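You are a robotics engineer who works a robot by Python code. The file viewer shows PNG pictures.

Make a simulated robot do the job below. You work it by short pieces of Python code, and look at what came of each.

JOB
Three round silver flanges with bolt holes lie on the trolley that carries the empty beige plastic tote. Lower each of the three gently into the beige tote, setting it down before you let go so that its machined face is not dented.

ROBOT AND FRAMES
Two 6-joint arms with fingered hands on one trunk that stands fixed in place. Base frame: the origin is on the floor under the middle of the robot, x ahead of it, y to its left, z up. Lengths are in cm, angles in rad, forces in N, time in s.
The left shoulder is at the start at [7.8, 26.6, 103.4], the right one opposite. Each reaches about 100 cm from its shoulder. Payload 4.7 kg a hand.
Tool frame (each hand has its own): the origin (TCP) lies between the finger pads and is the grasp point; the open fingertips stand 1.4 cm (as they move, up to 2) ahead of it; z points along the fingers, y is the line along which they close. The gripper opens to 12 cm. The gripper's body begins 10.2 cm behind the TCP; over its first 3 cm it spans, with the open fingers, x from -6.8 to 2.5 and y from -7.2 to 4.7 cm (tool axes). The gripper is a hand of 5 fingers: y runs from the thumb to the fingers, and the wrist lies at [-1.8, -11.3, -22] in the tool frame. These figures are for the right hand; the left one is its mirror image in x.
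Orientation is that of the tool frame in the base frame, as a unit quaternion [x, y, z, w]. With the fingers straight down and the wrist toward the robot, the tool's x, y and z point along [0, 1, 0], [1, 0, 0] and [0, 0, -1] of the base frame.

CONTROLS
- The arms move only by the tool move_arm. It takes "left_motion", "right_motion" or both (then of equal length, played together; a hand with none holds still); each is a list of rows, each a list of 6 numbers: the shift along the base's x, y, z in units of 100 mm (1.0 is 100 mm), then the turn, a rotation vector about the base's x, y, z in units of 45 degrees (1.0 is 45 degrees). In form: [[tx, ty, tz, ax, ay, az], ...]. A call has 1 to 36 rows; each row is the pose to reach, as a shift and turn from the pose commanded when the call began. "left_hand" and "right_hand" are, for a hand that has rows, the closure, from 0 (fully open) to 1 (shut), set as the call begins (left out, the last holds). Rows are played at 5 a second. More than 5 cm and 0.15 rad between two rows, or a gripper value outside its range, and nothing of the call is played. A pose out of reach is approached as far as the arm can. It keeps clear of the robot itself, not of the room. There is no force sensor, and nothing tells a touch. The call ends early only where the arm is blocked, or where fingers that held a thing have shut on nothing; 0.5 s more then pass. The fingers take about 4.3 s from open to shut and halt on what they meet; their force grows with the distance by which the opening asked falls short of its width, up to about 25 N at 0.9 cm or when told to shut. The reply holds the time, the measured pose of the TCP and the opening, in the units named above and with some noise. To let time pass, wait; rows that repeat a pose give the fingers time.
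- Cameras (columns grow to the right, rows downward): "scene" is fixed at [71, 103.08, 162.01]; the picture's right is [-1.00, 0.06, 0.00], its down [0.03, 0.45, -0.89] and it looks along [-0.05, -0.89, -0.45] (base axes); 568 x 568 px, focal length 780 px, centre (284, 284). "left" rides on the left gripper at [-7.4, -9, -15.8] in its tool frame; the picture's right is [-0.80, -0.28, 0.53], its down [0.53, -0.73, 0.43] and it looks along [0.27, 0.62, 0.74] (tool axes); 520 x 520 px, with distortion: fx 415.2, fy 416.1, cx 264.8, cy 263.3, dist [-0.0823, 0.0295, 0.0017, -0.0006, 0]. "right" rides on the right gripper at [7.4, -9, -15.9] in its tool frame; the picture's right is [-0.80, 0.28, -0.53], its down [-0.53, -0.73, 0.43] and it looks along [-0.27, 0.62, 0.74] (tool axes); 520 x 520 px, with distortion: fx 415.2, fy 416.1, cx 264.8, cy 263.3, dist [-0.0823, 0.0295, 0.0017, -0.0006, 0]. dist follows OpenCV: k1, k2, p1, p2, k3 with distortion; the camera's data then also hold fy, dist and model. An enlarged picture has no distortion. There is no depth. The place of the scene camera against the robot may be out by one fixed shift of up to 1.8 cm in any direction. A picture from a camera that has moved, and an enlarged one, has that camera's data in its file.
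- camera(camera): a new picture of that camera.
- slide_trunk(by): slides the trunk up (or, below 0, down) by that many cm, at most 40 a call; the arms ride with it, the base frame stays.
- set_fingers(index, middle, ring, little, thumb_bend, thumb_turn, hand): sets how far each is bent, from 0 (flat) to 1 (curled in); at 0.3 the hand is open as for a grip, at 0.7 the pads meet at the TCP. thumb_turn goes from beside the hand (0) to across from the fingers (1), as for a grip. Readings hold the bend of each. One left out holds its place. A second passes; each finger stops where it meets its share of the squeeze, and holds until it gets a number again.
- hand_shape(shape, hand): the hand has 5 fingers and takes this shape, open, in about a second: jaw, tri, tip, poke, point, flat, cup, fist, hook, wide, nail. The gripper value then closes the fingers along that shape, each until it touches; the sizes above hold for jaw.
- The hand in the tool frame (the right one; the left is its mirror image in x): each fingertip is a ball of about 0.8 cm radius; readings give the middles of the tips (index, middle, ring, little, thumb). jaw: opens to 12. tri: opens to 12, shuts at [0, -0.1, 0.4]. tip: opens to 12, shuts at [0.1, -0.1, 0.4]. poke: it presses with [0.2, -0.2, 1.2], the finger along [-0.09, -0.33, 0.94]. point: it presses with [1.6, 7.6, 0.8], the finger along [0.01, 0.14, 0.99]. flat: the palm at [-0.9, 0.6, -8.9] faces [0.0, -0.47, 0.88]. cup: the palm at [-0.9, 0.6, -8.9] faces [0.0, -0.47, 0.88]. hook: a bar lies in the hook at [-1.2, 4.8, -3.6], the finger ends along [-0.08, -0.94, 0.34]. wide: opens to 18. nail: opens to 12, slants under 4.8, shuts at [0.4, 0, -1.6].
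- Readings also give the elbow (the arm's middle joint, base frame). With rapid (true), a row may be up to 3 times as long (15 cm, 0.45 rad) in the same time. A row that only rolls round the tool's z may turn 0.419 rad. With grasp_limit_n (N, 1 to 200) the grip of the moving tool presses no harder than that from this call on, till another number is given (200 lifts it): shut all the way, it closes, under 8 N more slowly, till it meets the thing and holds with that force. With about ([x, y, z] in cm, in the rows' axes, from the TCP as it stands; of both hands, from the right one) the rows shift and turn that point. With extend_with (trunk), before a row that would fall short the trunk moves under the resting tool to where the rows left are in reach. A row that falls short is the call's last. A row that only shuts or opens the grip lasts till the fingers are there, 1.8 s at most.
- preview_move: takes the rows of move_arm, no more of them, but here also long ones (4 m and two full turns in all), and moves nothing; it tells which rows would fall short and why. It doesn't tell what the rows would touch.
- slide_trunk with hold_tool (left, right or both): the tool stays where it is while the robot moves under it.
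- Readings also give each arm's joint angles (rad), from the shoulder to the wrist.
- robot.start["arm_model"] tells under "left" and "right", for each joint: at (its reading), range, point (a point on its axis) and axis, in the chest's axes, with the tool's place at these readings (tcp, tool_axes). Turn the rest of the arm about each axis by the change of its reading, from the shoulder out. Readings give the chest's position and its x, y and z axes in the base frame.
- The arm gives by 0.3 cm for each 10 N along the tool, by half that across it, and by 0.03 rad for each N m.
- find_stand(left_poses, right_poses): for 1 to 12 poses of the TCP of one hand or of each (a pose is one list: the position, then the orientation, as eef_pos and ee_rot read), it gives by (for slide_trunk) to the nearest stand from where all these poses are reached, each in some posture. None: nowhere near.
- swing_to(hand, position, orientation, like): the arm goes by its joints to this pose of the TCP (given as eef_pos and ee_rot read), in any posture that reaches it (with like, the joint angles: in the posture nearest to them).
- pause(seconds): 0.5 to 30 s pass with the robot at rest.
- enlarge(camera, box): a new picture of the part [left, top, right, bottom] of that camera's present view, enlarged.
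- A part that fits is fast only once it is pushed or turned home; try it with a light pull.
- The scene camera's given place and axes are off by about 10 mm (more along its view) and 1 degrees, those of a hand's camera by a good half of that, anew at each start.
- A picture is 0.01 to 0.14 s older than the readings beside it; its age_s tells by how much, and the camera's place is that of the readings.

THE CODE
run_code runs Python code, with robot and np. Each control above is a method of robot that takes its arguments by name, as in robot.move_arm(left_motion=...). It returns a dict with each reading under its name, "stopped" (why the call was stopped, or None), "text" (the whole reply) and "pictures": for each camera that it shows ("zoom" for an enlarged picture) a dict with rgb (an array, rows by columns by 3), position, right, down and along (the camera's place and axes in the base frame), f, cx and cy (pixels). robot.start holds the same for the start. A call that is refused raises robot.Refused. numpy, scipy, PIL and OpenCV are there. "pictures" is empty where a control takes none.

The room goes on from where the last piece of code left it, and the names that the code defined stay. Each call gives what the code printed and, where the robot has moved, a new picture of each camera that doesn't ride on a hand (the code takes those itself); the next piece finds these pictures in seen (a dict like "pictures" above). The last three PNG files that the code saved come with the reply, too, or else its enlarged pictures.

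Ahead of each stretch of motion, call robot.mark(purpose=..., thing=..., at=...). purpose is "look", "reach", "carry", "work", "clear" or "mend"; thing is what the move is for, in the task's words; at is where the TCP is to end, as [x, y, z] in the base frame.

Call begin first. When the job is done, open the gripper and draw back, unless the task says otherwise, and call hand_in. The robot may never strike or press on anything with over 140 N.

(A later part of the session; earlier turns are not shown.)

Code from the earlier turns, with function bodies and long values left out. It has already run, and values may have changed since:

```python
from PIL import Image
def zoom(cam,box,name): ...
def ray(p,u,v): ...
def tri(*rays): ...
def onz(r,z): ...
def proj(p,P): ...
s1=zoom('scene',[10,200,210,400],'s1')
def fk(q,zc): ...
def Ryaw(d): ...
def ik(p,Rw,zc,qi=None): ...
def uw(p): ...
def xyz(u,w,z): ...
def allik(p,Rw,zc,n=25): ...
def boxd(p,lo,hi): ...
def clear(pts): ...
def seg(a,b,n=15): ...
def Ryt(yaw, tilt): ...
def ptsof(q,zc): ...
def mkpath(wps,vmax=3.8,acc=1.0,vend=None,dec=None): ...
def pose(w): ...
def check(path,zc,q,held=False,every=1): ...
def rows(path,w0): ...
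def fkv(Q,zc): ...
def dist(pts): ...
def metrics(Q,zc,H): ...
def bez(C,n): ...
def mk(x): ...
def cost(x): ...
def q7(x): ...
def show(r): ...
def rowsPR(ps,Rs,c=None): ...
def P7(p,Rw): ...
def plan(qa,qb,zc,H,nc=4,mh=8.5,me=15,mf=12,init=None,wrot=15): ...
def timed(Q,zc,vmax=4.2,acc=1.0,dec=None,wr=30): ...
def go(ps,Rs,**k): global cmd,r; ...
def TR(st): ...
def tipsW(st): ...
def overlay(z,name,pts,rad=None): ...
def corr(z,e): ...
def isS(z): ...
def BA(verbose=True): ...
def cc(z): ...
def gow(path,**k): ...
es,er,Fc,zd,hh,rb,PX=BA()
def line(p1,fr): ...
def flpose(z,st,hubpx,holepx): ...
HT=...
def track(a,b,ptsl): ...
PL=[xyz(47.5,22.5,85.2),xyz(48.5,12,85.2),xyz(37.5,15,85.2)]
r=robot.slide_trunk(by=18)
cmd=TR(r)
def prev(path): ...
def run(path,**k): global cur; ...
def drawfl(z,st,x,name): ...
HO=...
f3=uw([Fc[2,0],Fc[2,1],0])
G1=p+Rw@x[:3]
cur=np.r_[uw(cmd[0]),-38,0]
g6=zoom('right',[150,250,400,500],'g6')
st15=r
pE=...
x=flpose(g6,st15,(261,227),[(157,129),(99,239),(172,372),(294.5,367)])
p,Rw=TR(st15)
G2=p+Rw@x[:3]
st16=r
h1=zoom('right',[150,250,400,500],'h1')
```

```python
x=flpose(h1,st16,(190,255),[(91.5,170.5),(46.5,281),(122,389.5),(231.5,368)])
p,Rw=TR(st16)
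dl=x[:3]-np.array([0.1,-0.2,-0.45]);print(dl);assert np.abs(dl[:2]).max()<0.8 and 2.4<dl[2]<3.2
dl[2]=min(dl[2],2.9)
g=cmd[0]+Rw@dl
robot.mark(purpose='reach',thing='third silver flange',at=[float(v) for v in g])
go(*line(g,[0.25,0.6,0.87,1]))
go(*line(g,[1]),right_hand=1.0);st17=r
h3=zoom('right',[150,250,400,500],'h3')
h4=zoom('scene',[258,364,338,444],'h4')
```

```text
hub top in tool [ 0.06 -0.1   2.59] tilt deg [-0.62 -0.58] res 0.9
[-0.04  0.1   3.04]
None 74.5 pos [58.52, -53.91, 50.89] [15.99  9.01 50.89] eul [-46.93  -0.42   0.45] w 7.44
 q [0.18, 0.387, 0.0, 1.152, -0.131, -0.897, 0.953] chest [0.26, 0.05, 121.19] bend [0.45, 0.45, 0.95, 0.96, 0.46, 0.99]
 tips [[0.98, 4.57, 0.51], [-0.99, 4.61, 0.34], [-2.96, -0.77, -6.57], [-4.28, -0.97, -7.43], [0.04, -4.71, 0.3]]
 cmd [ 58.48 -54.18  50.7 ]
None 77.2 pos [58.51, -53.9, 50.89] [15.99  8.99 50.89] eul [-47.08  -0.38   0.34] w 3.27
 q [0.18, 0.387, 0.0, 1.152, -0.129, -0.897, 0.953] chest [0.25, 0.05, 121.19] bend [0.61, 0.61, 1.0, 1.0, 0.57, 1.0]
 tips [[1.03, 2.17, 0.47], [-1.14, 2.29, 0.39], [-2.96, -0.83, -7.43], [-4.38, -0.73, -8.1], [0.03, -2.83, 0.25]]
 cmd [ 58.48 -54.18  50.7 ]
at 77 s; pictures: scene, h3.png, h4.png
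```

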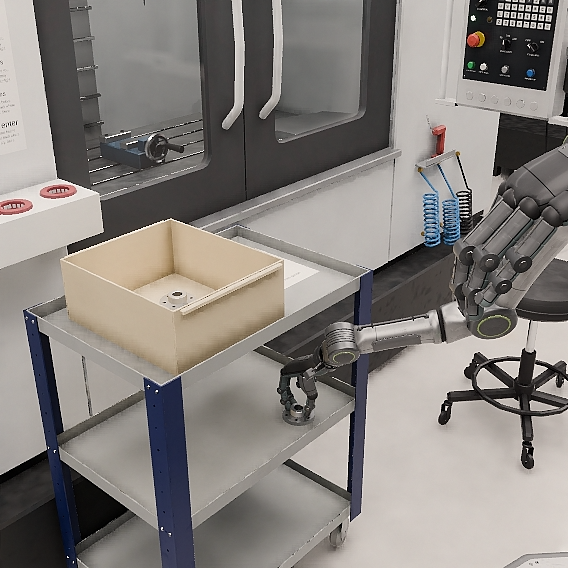

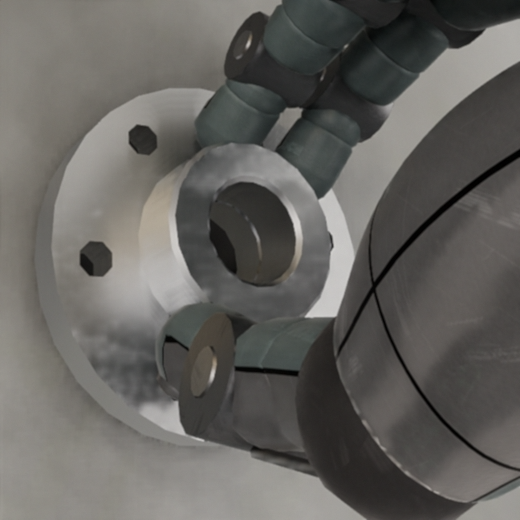

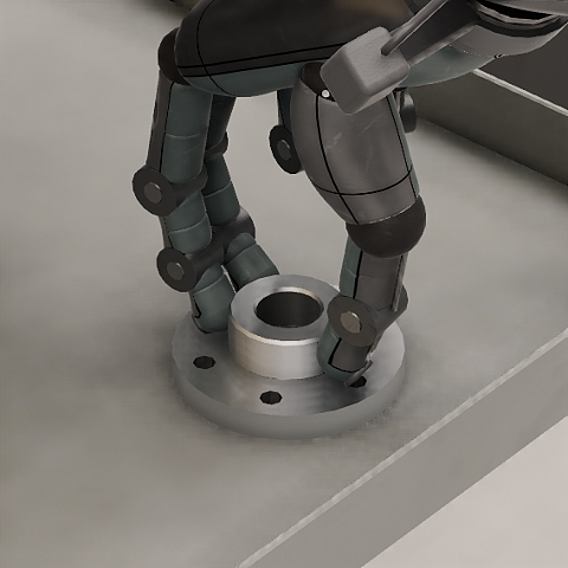

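```python
x=flpose(h3,st17,(255,233),[(143,139),(96,259)])
HP2=HT
cur=np.r_[uw(cmd[0]),-47,0]
path=mkpath([cur,cur+[0,-0.3,1.8,0,0],cur+[0.2,-2.8,4.85,0,4]],vmax=1.3,acc=0.4,dec=0.6)
q=check(path,121.2,np.array(r['right_joint angles']),held=True,every=2)
PL[2]=xyz(40.8,14.8,84.7)
robot.mark(purpose='carry',thing='third silver flange',at=[float(v) for v in PL[2]])
run(path);st18=r
h5=zoom('right',[150,250,400,500],'h5')
h6=zoom('scene',[262,354,342,434],'h6')
pF=mkpath([cur,[16.6,3.5,56.8,-46.5,4.6],[19.5,-7,62,-42,6],[27,-10.5,78,-30,11],[34.5,-9,94,-22,17],[38.5,-1.5,102.5,-22,16],[40.5,11,101.8,-28,7],[40.8,14.8,95,-33,0.5],[40.8,14.8,87.5,-33,0]],vmax=3.4,acc=0.7)
q=check(list(pF)+[np.array([40.8,14.8,84.4,-33,0])],121.2,np.array(r['right_joint angles']),held=True);print(len(pF),prev(pF))
```

```text
hub top in tool [ 1.98 -2.53 -4.35] tilt deg [32.17 31.85] res 0.0
0 [ 15.8   9.2  50.9 -47.    0. ]  [ 0.19  0.39  1.13 -0.13 -0.9   0.95] hand mid 1.7 cam top 14.7 arm top 8.8 fl mid 0.0
2 [ 15.8   8.9  52.3 -47.    0. ]  [ 0.18  0.4   1.19 -0.11 -0.95  0.94] hand mid 3.1 cam top 13.3 arm top 7.6 fl mid 1.2
4 [ 15.8   7.8  54.4 -47.    1.3]  [ 0.14  0.39  1.31 -0.14 -1.01  0.94] hand midlip 5.0 cam top 11.5 arm top 6.7 fl mid 3.2
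6 [ 16.    6.6  55.4 -47.    3.6]  [ 0.1   0.37  1.4  -0.2  -1.04  0.96] hand midlip 4.4 cam top 11.2 arm top 7.8 fl midlip 2.4
7 [ 16.    6.4  55.6 -47.    4. ]  [ 0.09  0.36  1.41 -0.21 -1.04  0.97] hand midlip 4.3 cam top 11.3 arm top 8.1 fl midlip 2.2
None 79.2 pos [56.68, -52.0, 55.72] [16.04  6.36 55.72] eul [-47.05  -3.91   0.55] w 2.99
 q [0.082, 0.367, 0.0, 1.429, -0.201, -1.04, 0.97] chest [0.24, 0.05, 121.19] bend [0.61, 0.61, 1.0, 1.0, 0.57, 1.0]
 tips [[1.15, 2.18, 0.5], [-1.14, 2.29, 0.39], [-3.0, -0.51, -7.82], [-4.4, -0.67, -8.43], [0.03, -2.83, 0.25]]
 cmd [ 56.64 -52.06  55.55]
0 [ 16.1   6.   55.7 -47.    4.1]  [ 0.09  0.36  1.42 -0.21 -1.04  0.97] hand midlip 4.1 cam top 11.3 arm top 8.3 fl midlip 2.0
1 [ 16.3   5.   56.1 -46.8   4.3]  [ 0.07  0.35  1.46 -0.23 -1.06  0.96] hand midlip 3.9 cam top 11.3 arm top 9.0 fl midlip 1.6
2 [ 16.6   3.5  56.8 -46.5   4.6]  [ 0.04  0.32  1.52 -0.25 -1.09  0.95] hand midlip 4.1 cam top 11.6 arm top 10.3 fl midlip 2.1
3 [ 17.1   1.4  57.7 -45.9   4.9]  [ 0.01  0.29  1.6  -0.27 -1.13  0.93] hand midlip 5.1 cam top 12.4 arm top 12.2 fl midlip 3.1
4 [ 17.7  -1.4  58.7 -45.1   5.2]  [-0.03  0.25  1.69 -0.31 -1.17  0.9 ] hand midlip 6.5 cam top 14.1 arm top 14.8 fl midlip 4.5
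5 [ 18.4  -4.3  59.9 -43.9   5.5]  [-0.07  0.19  1.78 -0.34 -1.2   0.85] hand midlip 7.9 cam top 16.4 arm top 17.7 fl midlip 5.9
6 [ 19.3  -6.8  61.7 -42.3   5.9]  [-0.1   0.14  1.87 -0.37 -1.23  0.79] hand postR 9.6 cam top 18.4 arm toplip 20.3 fl midlip 8.1
7 [ 20.6  -8.   64.2 -40.2   6.6]  [-0.1   0.1   1.95 -0.38 -1.27  0.72] hand top 8.3 cam top 19.6 arm toplip 21.7 fl midlip 11.0
8 [ 21.9  -8.9  66.9 -38.    7.5]  [-0.09  0.07  2.03 -0.39 -1.31  0.64] hand top 6.9 cam top 20.7 arm toplip 22.8 fl midlip 13.9
9 [ 23.2  -9.6  69.7 -35.8   8.3]  [-0.07  0.05  2.09 -0.39 -1.36  0.57] hand top 6.3 cam toplip 21.8 arm toplip 24.0 fl top 14.6
10 [ 24.4 -10.1  72.5 -33.7   9.2]  [-0.05  0.02  2.15 -0.39 -1.41  0.51] hand top 6.5 cam toplip 22.8 arm toplip 25.2 fl top 12.2
11 [ 25.7 -10.4  75.3 -31.7  10.1]  [-0.01  0.01  2.21 -0.39 -1.46  0.44] hand top 5.5 cam toplip 23.8 arm toplip 26.5 fl top 10.0
12 [ 27.1 -10.5  78.1 -29.9  11. ]  [ 0.03 -0.01  2.25 -0.39 -1.52  0.39] hand toplip 5.5 cam toplip 24.8 arm toplip 27.8 fl top 8.0
13 [ 28.4 -10.4  81.  -28.1  12.2]  [ 0.08 -0.01  2.29 -0.39 -1.58  0.34] hand toplip 5.6 cam toplip 26.0 arm handle 28.1 fl top 6.5
14 [ 29.7 -10.3  83.8 -26.3  13.5]  [ 0.14 -0.02  2.32 -0.39 -1.63  0.3 ] hand toplip 6.6 cam handle 26.7 arm handle 28.5 fl toplip 5.9
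15 [ 31.  -10.1  86.6 -24.6  14.9]  [ 0.2  -0.01  2.34 -0.39 -1.68  0.27] hand toplip 7.5 cam handle 27.0 arm handle 28.9 fl toplip 5.6
16 [ 32.4  -9.7  89.5 -23.1  16. ]  [ 0.27 -0.01  2.36 -0.38 -1.74  0.24] hand handle 7.3 cam handle 27.5 arm handle 29.5 fl toplip 6.0
17 [ 33.7  -9.3  92.4 -22.2  16.9]  [ 0.35  0.01  2.36 -0.38 -1.81  0.23] hand handle 7.1 cam handle 28.0 arm handle 30.1 fl toplip 7.6
18 [ 35.1  -8.6  95.3 -22.   17. ]  [ 0.44  0.03  2.35 -0.38 -1.89  0.23] hand handle 7.7 cam handle 28.4 arm handle 29.9 fl handle 6.3
19 [ 36.2  -7.1  98.  -22.   16.8]  [ 0.53  0.09  2.32 -0.34 -1.96  0.27] hand handle 6.9 cam handle 28.4 arm toplip 27.5 fl handle 4.9
20 [ 37.2  -5.2 100.5 -22.   16.6]  [ 0.61  0.17  2.26 -0.27 -2.    0.32] hand handle 6.4 cam handle 28.1 arm toplip 24.2 fl handle 4.1
21 [ 38.2  -2.6 102.3 -22.   16.2]  [ 0.67  0.24  2.19 -0.19 -2.01  0.38] hand handle 6.6 cam handle 27.3 arm toplip 21.4 fl handle 4.5
22 [ 39.    0.5 102.5 -22.3  15.3]  [ 0.7   0.3   2.09 -0.11 -1.96  0.43] hand handle 6.4 cam handle 25.3 arm toplip 19.6 fl handle 3.8
23 [ 39.5   3.6 102.4 -23.5  13.5]  [ 0.73  0.36  1.98 -0.05 -1.92  0.48] hand handle 5.2 cam handle 23.4 arm toplip 18.6 fl handle 3.1
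24 [ 40.    6.6 102.2 -25.   11.2]  [ 0.77  0.4   1.86 -0.   -1.89  0.51] hand toteF 5.0 cam handle 22.0 arm toplip 18.1 fl handle 2.9
25 [ 40.3   9.5 102.  -26.8   8.7]  [ 0.81  0.43  1.74  0.03 -1.85  0.53] hand toteF 5.8 cam handle 21.0 arm handle 17.3 fl toteF 3.5
26 [ 40.6  12.  101.2 -29.    5.6]  [ 0.85  0.46  1.61  0.06 -1.82  0.56] hand toteF 7.0 cam handle 20.1 arm handle 16.5 fl toteF 4.9
27 [ 40.7  13.7  99.  -31.2   2.9]  [ 0.86  0.46  1.51  0.06 -1.78  0.58] hand toteF 7.4 cam handle 18.2 arm handle 15.5 fl toteF 5.9
28 [ 40.8  14.7  96.1 -32.8   0.9]  [ 0.85  0.45  1.43  0.06 -1.73  0.6 ] hand toteF 8.0 cam toteF 15.7 arm handle 14.2 fl toteF 6.8
29 [ 40.8  14.8  93.1 -33.    0.3]  [ 0.82  0.43  1.4   0.05 -1.68  0.6 ] hand toteF 8.2 cam toteF 12.8 arm handle 12.7 fl toteF 6.9
30 [ 40.8  14.8  90.7 -33.    0.1]  [ 0.79  0.42  1.38  0.04 -1.64  0.61] hand toteF 6.7 cam toteF 10.4 arm handle 11.5 fl top 6.1
31 [ 40.8  14.8  89.  -33.    0. ]  [ 0.78  0.41  1.36  0.03 -1.61  0.61] hand toteF 5.7 cam toteF 8.7 arm handle 10.5 fl top 4.4
32 [ 40.8  14.8  87.9 -33.    0. ]  [ 0.76  0.4   1.35  0.02 -1.59  0.61] hand top 5.2 cam toteF 7.6 arm handle 10.0 fl top 3.3
33 [ 40.8  14.8  87.5 -33.    0. ]  [ 0.76  0.4   1.35  0.02 -1.58  0.61] hand top 4.8 cam toteF 7.2 arm handle 9.7 fl top 2.9
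34 [ 40.8  14.8  84.4 -33.    0. ]  [ 0.73  0.38  1.31  0.   -1.51  0.62] hand top 1.7 cam toteF 4.1 arm handle 7.8 fl top 0.0
34 every row is in reach
at 79 s; pictures: scene, h5.png, h6.png
```

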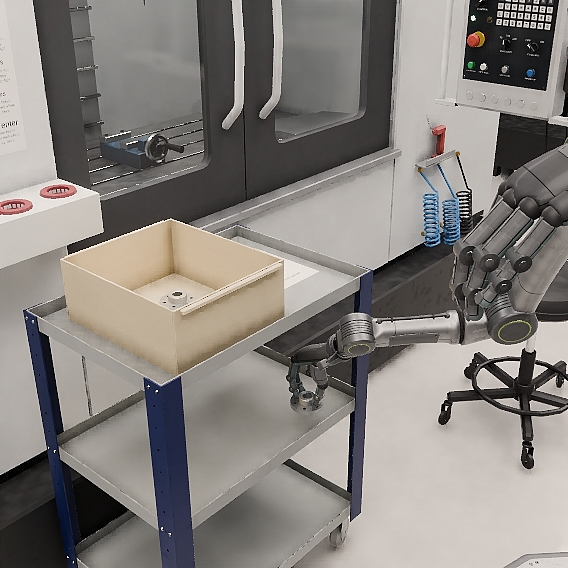

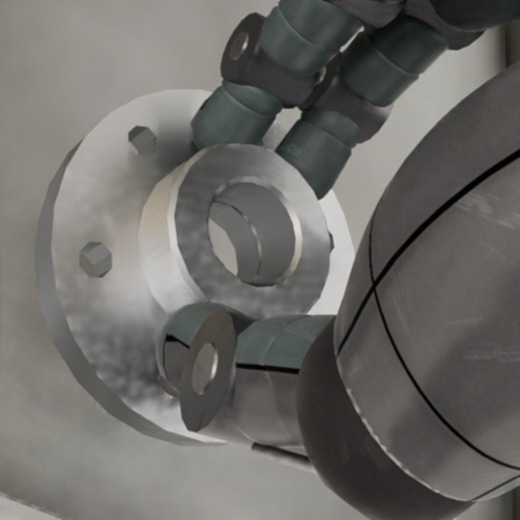

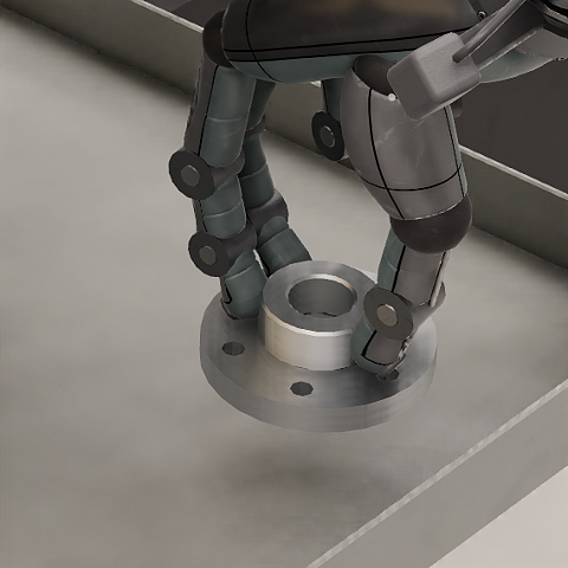

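```python
pF=mkpath([cur,[16.6,3.5,56.8,-46.5,4.6],[19.5,-7,62,-42,6],[27,-10.5,78,-30,11],[34.5,-9,94,-22,17.5],[38.5,-1.5,102.5,-22,17.5],[40.5,11,102,-28,7],[40.8,14.8,95,-33,0.5],[40.8,14.8,87.5,-33,0]],vmax=3.4,acc=0.7)
robot.mark(purpose='carry',thing='third silver flange',at=[float(v) for v in PL[2]])
run(pF);st19=r
k1=robot.camera(camera='right')['pictures']['right'];Image.fromarray(k1['rgb']).save('k1.png')
k2=zoom('right',[150,250,400,500],'k2')
k3=zoom('scene',[110,170,310,370],'k3')
```

```text
None 86.7 pos [80.17, -40.42, 87.84] [40.84 14.78 87.84] eul [-32.77  -0.17   0.56] w 2.98
 q [0.752, 0.405, 0.0, 1.382, 0.03, -1.593, 0.62] chest [0.5, -0.02, 121.09] bend [0.61, 0.61, 1.0, 1.0, 0.57, 1.0]
 tips [[1.15, 2.18, 0.5], [-1.09, 2.24, 0.39], [-3.0, -0.51, -7.82], [-4.4, -0.67, -8.43], [0.03, -2.83, 0.25]]
 cmd [ 80.16 -40.47  87.5 ]
at 87 s; pictures: scene, k1.png, k2.png, k3.png
```

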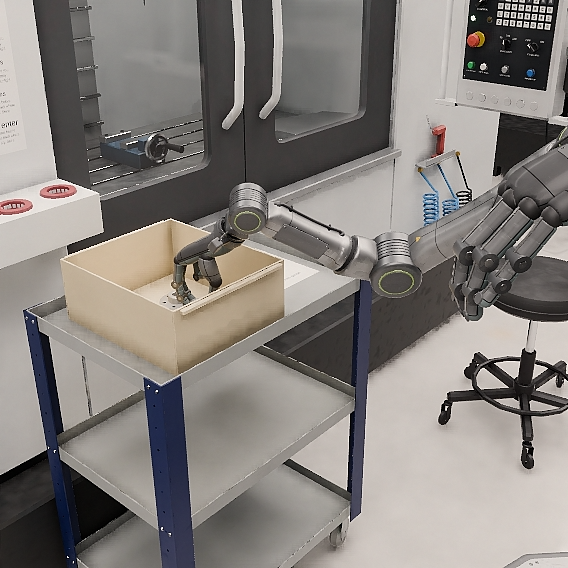

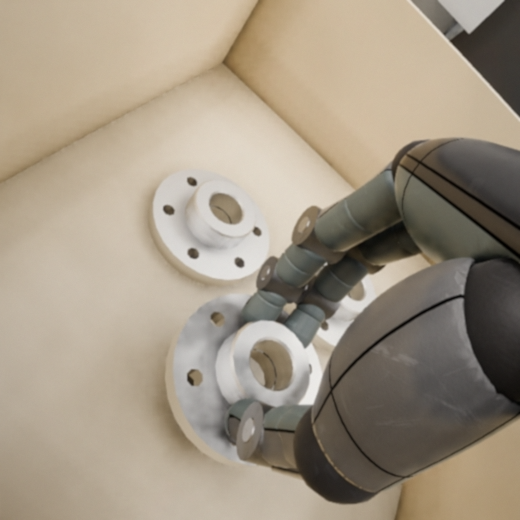

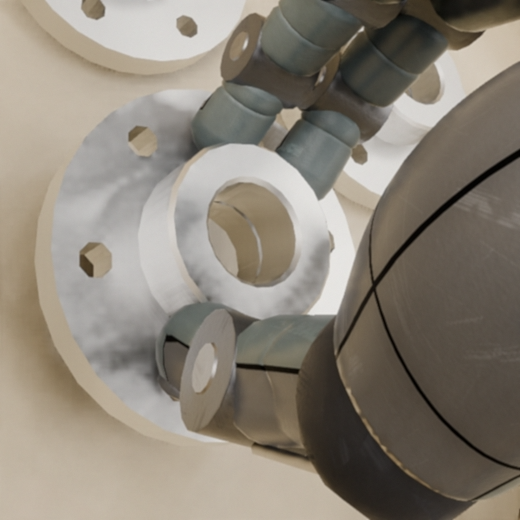

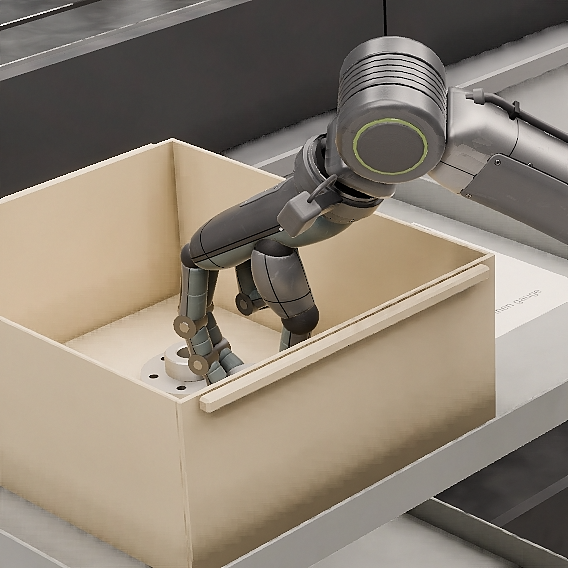

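```python
robot.mark(purpose='carry',thing='third silver flange',at=[float(v) for v in PL[2]])
run(np.array([[40.8,14.8,z_,-33,0] for z_ in (87.15,86.5,85.85,85.3,84.95,84.7,84.52,84.37,84.24,84.13)]));st20=r
k4=zoom('right',[150,250,400,500],'k4')
k5=zoom('scene',[130,170,370,410],'k5')
```

```text
None 89.1 pos [80.39, -40.35, 84.9] [41.05 14.88 84.9 ] eul [-32.77  -0.23   0.66] w 2.98
 q [0.724, 0.386, 0.0, 1.344, 0.012, -1.525, 0.623] chest [0.29, 0.14, 121.31] bend [0.61, 0.61, 1.0, 1.0, 0.57, 1.0]
 tips [[1.15, 2.18, 0.5], [-0.96, 2.3, 0.42], [-3.0, -0.51, -7.82], [-4.4, -0.67, -8.43], [0.03, -2.83, 0.25]]
!! time_s: 89.1
left_eef_pos: [44.07, 40.78, 129.63]
left_ee_rot: [0.706, 0.708, 0.0, 0.0]
left_width: 11.94
left_shape: jaw
left_bend: [0.3, 0.3, 0.3, 0.3, 0.3, 0.97]
left_fingertips: [[-0.68, 6.82, 0.38], [1.26, 6.78, 0.52], [3.28, 6.88, 0.02], [5.15, 6.76, -2.1], [0.01, -6.93, 0.31]]
left_joint angles: [0.401, 2.36, 0.0, 2.164, 2.072, -0.958, 0.654]
left_elbow: [2.96, 56.81, 151.47]
right_eef_pos: [80.39, -40.35, 84.9]
right_ee_rot: [0.878, 0.479, 0.006, -0.001]
right_width: 2.98
right_shape: tri
right_bend: [0.61, 0.61, 1.0, 1.0, 0.57, 1.0]
right_fingertips: [[1.15, 2.18, 0.5], [-0.96, 2.3, 0.42], [-3.0, -0.51, -7.82], [-4.4, -0.67, -8.43], [0.03, -2.83, 0.25]]
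right_joint angles: [0.724, 0.386, 0.0, 1.344, 0.012, -1.525, 0.623]
right_elbow: [39.31, -38.94, 94.31]
right joints allow a turn about the tool's z of: [1.396, -1.745]
trunk travel left (down, up): [-68.9, 25.1]
chest position: [0.29, 0.14, 121.31]
chest axes: [[1.0, 0.0, -0.0023], [0.0, 1.0, -0.001], [0.0023, 0.001, 1.0]]
 cmd [ 80.16 -40.47  84.13]
at 89 s; pictures: scene, k4.png, k5.png
```

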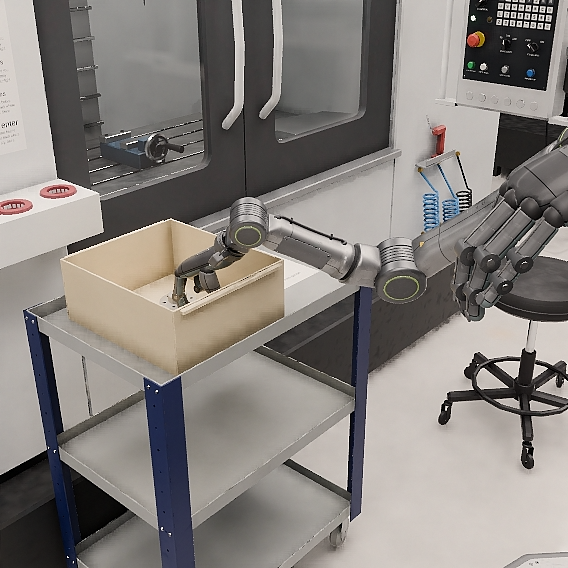

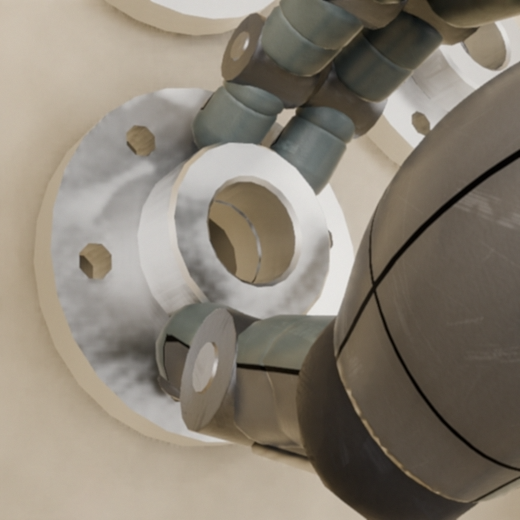

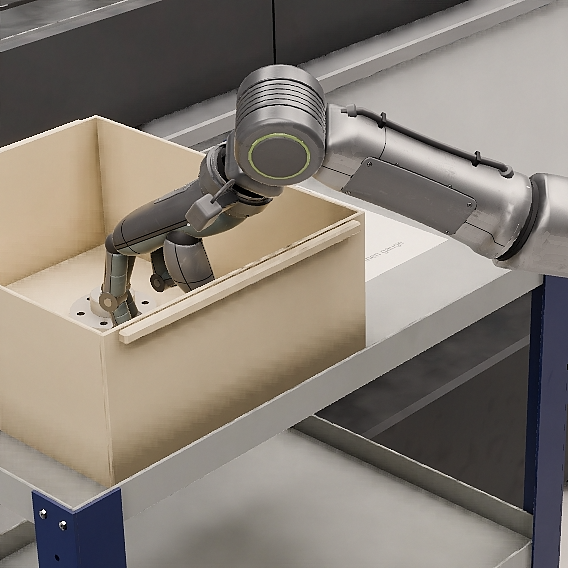

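```python
END=[42,-4,105,-20,20]
robot.mark(purpose='clear',thing='third silver flange',at=[float(v) for v in xyz(*END[:3])])
run(np.array([cur]),right_hand=0.46);st21=r
k6=zoom('right',[150,250,400,500],'k6')
HP2=np.array([[1,6.8,0.5],[-1.1,6.8,0.5],[0,-6.9,0.5],[1.5,7.8,-4],[-2,7.8,-4],[1.5,4.5,-9],[-6,4.5,-9],[7.4,-9,-15.9],[0,-7,-10]])
pG=mkpath([cur,[40.8,14.8,91,-33,0],[41,13.5,100,-30,4],[41.5,6,104.3,-24,13],END],vmax=3.5,acc=1.0,dec=0.8)
q=check(pG,121.2,np.array(r['right_joint angles']))
run(pG,right_hand=0.0)
m1=robot.camera(camera='right')['pictures']['right'];Image.fromarray(m1['rgb']).save('m1.png')
s1c=zoom('scene',[10,200,210,400],'s1c');print('tote/trolley shift px',track(s1,s1c,[(457,54),(429,530),(143,167),(45,315)]))
```

```text
None 91.4 pos [80.25, -40.3, 84.66] [40.98 14.75 84.66] eul [-32.77  -0.23   0.66] w 6.34
 q [0.723, 0.382, 0.0, 1.342, 0.01, -1.524, 0.625] chest [0.34, 0.13, 121.31] bend [0.49, 0.48, 0.97, 0.98, 0.49, 1.0]
 tips [[1.02, 3.91, 0.43], [-1.06, 4.11, 0.47], [-2.93, -0.76, -6.99], [-4.29, -0.91, -7.73], [-0.03, -3.95, 0.35]]
 cmd [ 80.16 -40.47  84.13]
0 [ 40.8  14.8  84.7 -33.    0. ]  [ 0.73  0.38  1.32  0.   -1.52  0.62] hand top 2.0 cam toteF 4.4 arm handle 8.0
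1 [ 40.8  14.8  86.1 -33.    0. ]  [ 0.75  0.39  1.33  0.01 -1.55  0.62] hand top 3.4 cam toteF 5.9 arm handle 8.9
2 [ 40.8  14.8  88.6 -33.    0. ]  [ 0.77  0.41  1.36  0.03 -1.6   0.61] hand toteF 4.1 cam toteF 8.3 arm handle 10.3
3 [ 40.8  14.8  91.8 -33.    0. ]  [ 0.81  0.43  1.39  0.04 -1.66  0.61] hand toteF 4.0 cam toteF 11.5 arm handle 12.1
4 [ 40.8  14.5  95.2 -32.3   1. ]  [ 0.84  0.44  1.43  0.06 -1.72  0.59] hand toteF 3.8 cam toteF 14.7 arm handle 13.8
5 [ 40.9  14.   98.3 -31.    2.7]  [ 0.86  0.45  1.48  0.06 -1.76  0.58] hand toteF 3.6 cam handle 17.6 arm handle 15.2
6 [ 41.1  12.8 101.1 -29.1   5.3]  [ 0.86  0.46  1.57  0.06 -1.8   0.55] hand toteF 4.3 cam handle 19.9 arm handle 16.3
7 [ 41.2  10.5 102.8 -27.1   8.3]  [ 0.85  0.44  1.68  0.04 -1.84  0.53] hand toteF 5.1 cam handle 21.5 arm handle 17.1
8 [ 41.4   7.8 103.9 -25.1  11.2]  [ 0.82  0.4   1.8  -0.   -1.87  0.51] hand handle 5.9 cam handle 23.0 arm handle 18.0
9 [ 41.6   4.9 104.4 -23.4  14. ]  [ 0.8   0.35  1.91 -0.06 -1.9   0.47] hand handle 7.0 cam handle 24.5 arm toplip 18.9
10 [ 41.7   1.9 104.8 -22.   16.4]  [ 0.77  0.29  2.01 -0.13 -1.93  0.43] hand handle 8.8 cam handle 26.2 arm toplip 19.8
11 [ 41.8  -0.6 104.9 -21.   18.1]  [ 0.75  0.23  2.08 -0.19 -1.95  0.38] hand toteF 10.4 cam handle 27.8 arm toplip 21.2
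12 [ 41.9  -2.5 105.  -20.4  19.2]  [ 0.74  0.18  2.13 -0.25 -1.95  0.33] hand toteF 10.5 cam handle 29.0 arm toplip 22.5
13 [ 42.   -3.6 105.  -20.1  19.8]  [ 0.73  0.15  2.16 -0.29 -1.96  0.31] hand handle 10.6 cam handle 29.8 arm toplip 23.5
14 [ 42.  -4. 105. -20.  20.]  [ 0.73  0.13  2.17 -0.3  -1.96  0.29] hand handle 10.7 cam handle 30.1 arm toplip 23.9
None 95.7 pos [67.7, -26.29, 105.14] [ 42.02  -4.03 105.14] eul [-19.75 -20.27   0.39] w 11.34
 q [0.73, 0.141, 0.0, 2.189, -0.286, -1.972, 0.3] chest [0.31, 0.2, 121.34] bend [0.31, 0.3, 0.95, 0.96, 0.33, 0.97]
 tips [[1.03, 6.78, 0.36], [-0.99, 6.85, 0.39], [-2.98, -0.77, -6.61], [-4.29, -1.07, -7.41], [0.04, -6.88, 0.15]]
 cmd [ 67.71 -26.32 105.  ]
tote/trolley shift px [[-0.01 -0.01]
 [-0.05 -0.05]
 [-0.09 -0.01]
 [-0.01  0.01]]
at 96 s; pictures: scene, k6.png, m1.png, s1c.png
```

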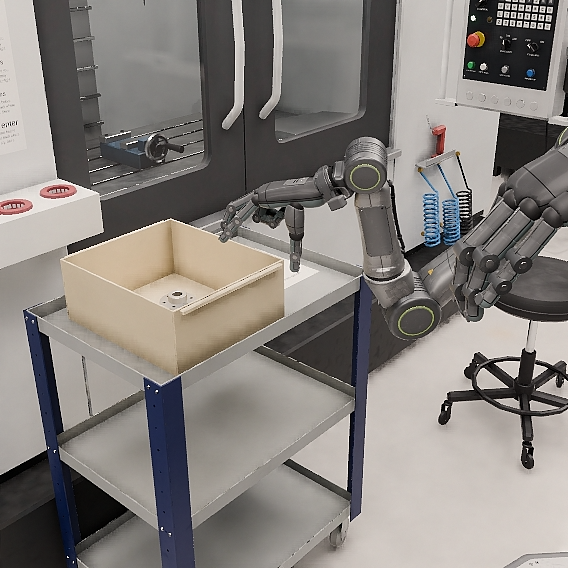

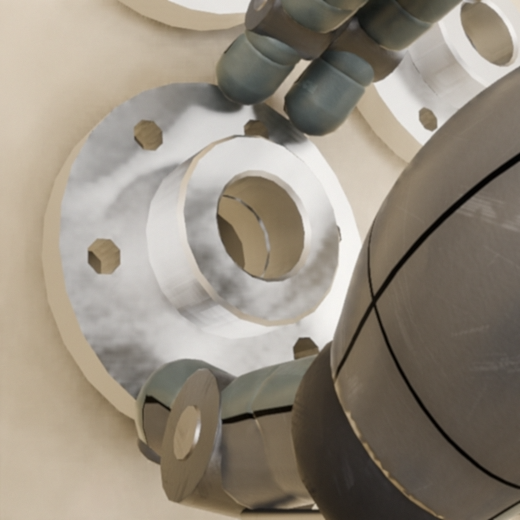

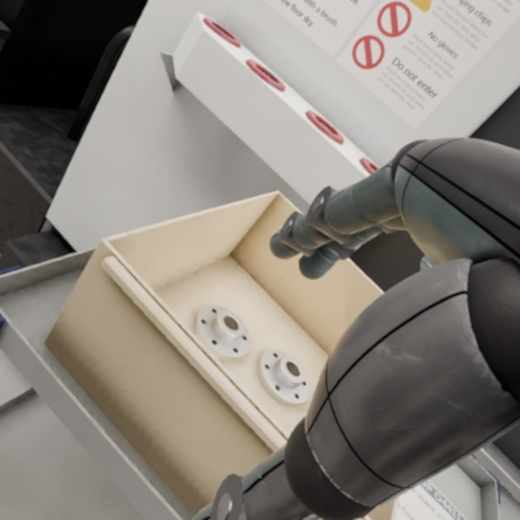

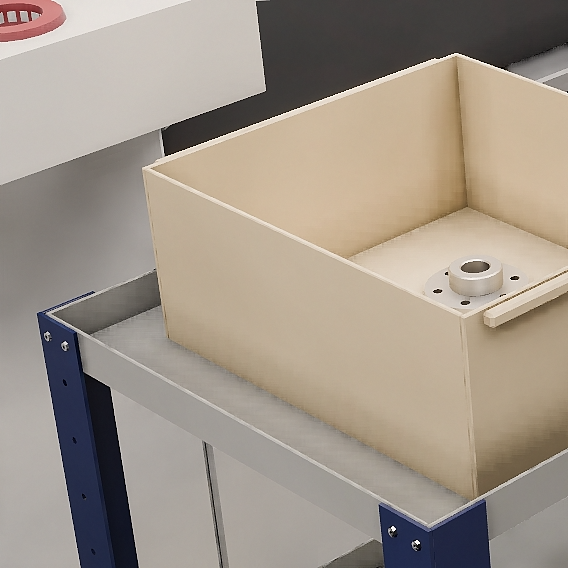

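```python
m2=zoom('right',[180,290,320,430],'m2')
print(proj(cc(m2),xyz(41,18.6,83.6)),proj(cc(m2),G1),proj(cc(m2),G2))
```

```text
[239.74 335.31] [188.17 122.96] [419.44 288.74]
at 98 s; pictures: m2.png
```

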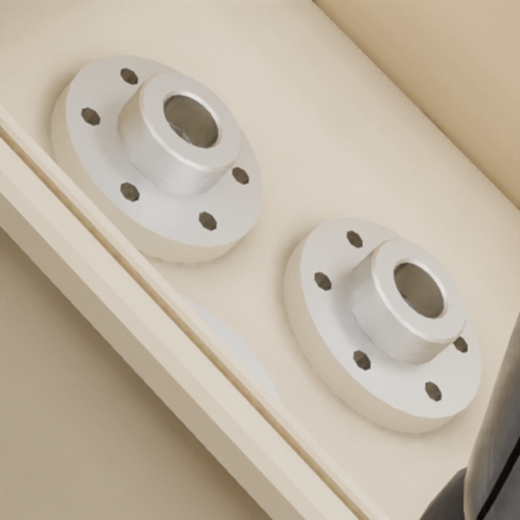

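Request:
hand_in()

```text
Handed in.
```

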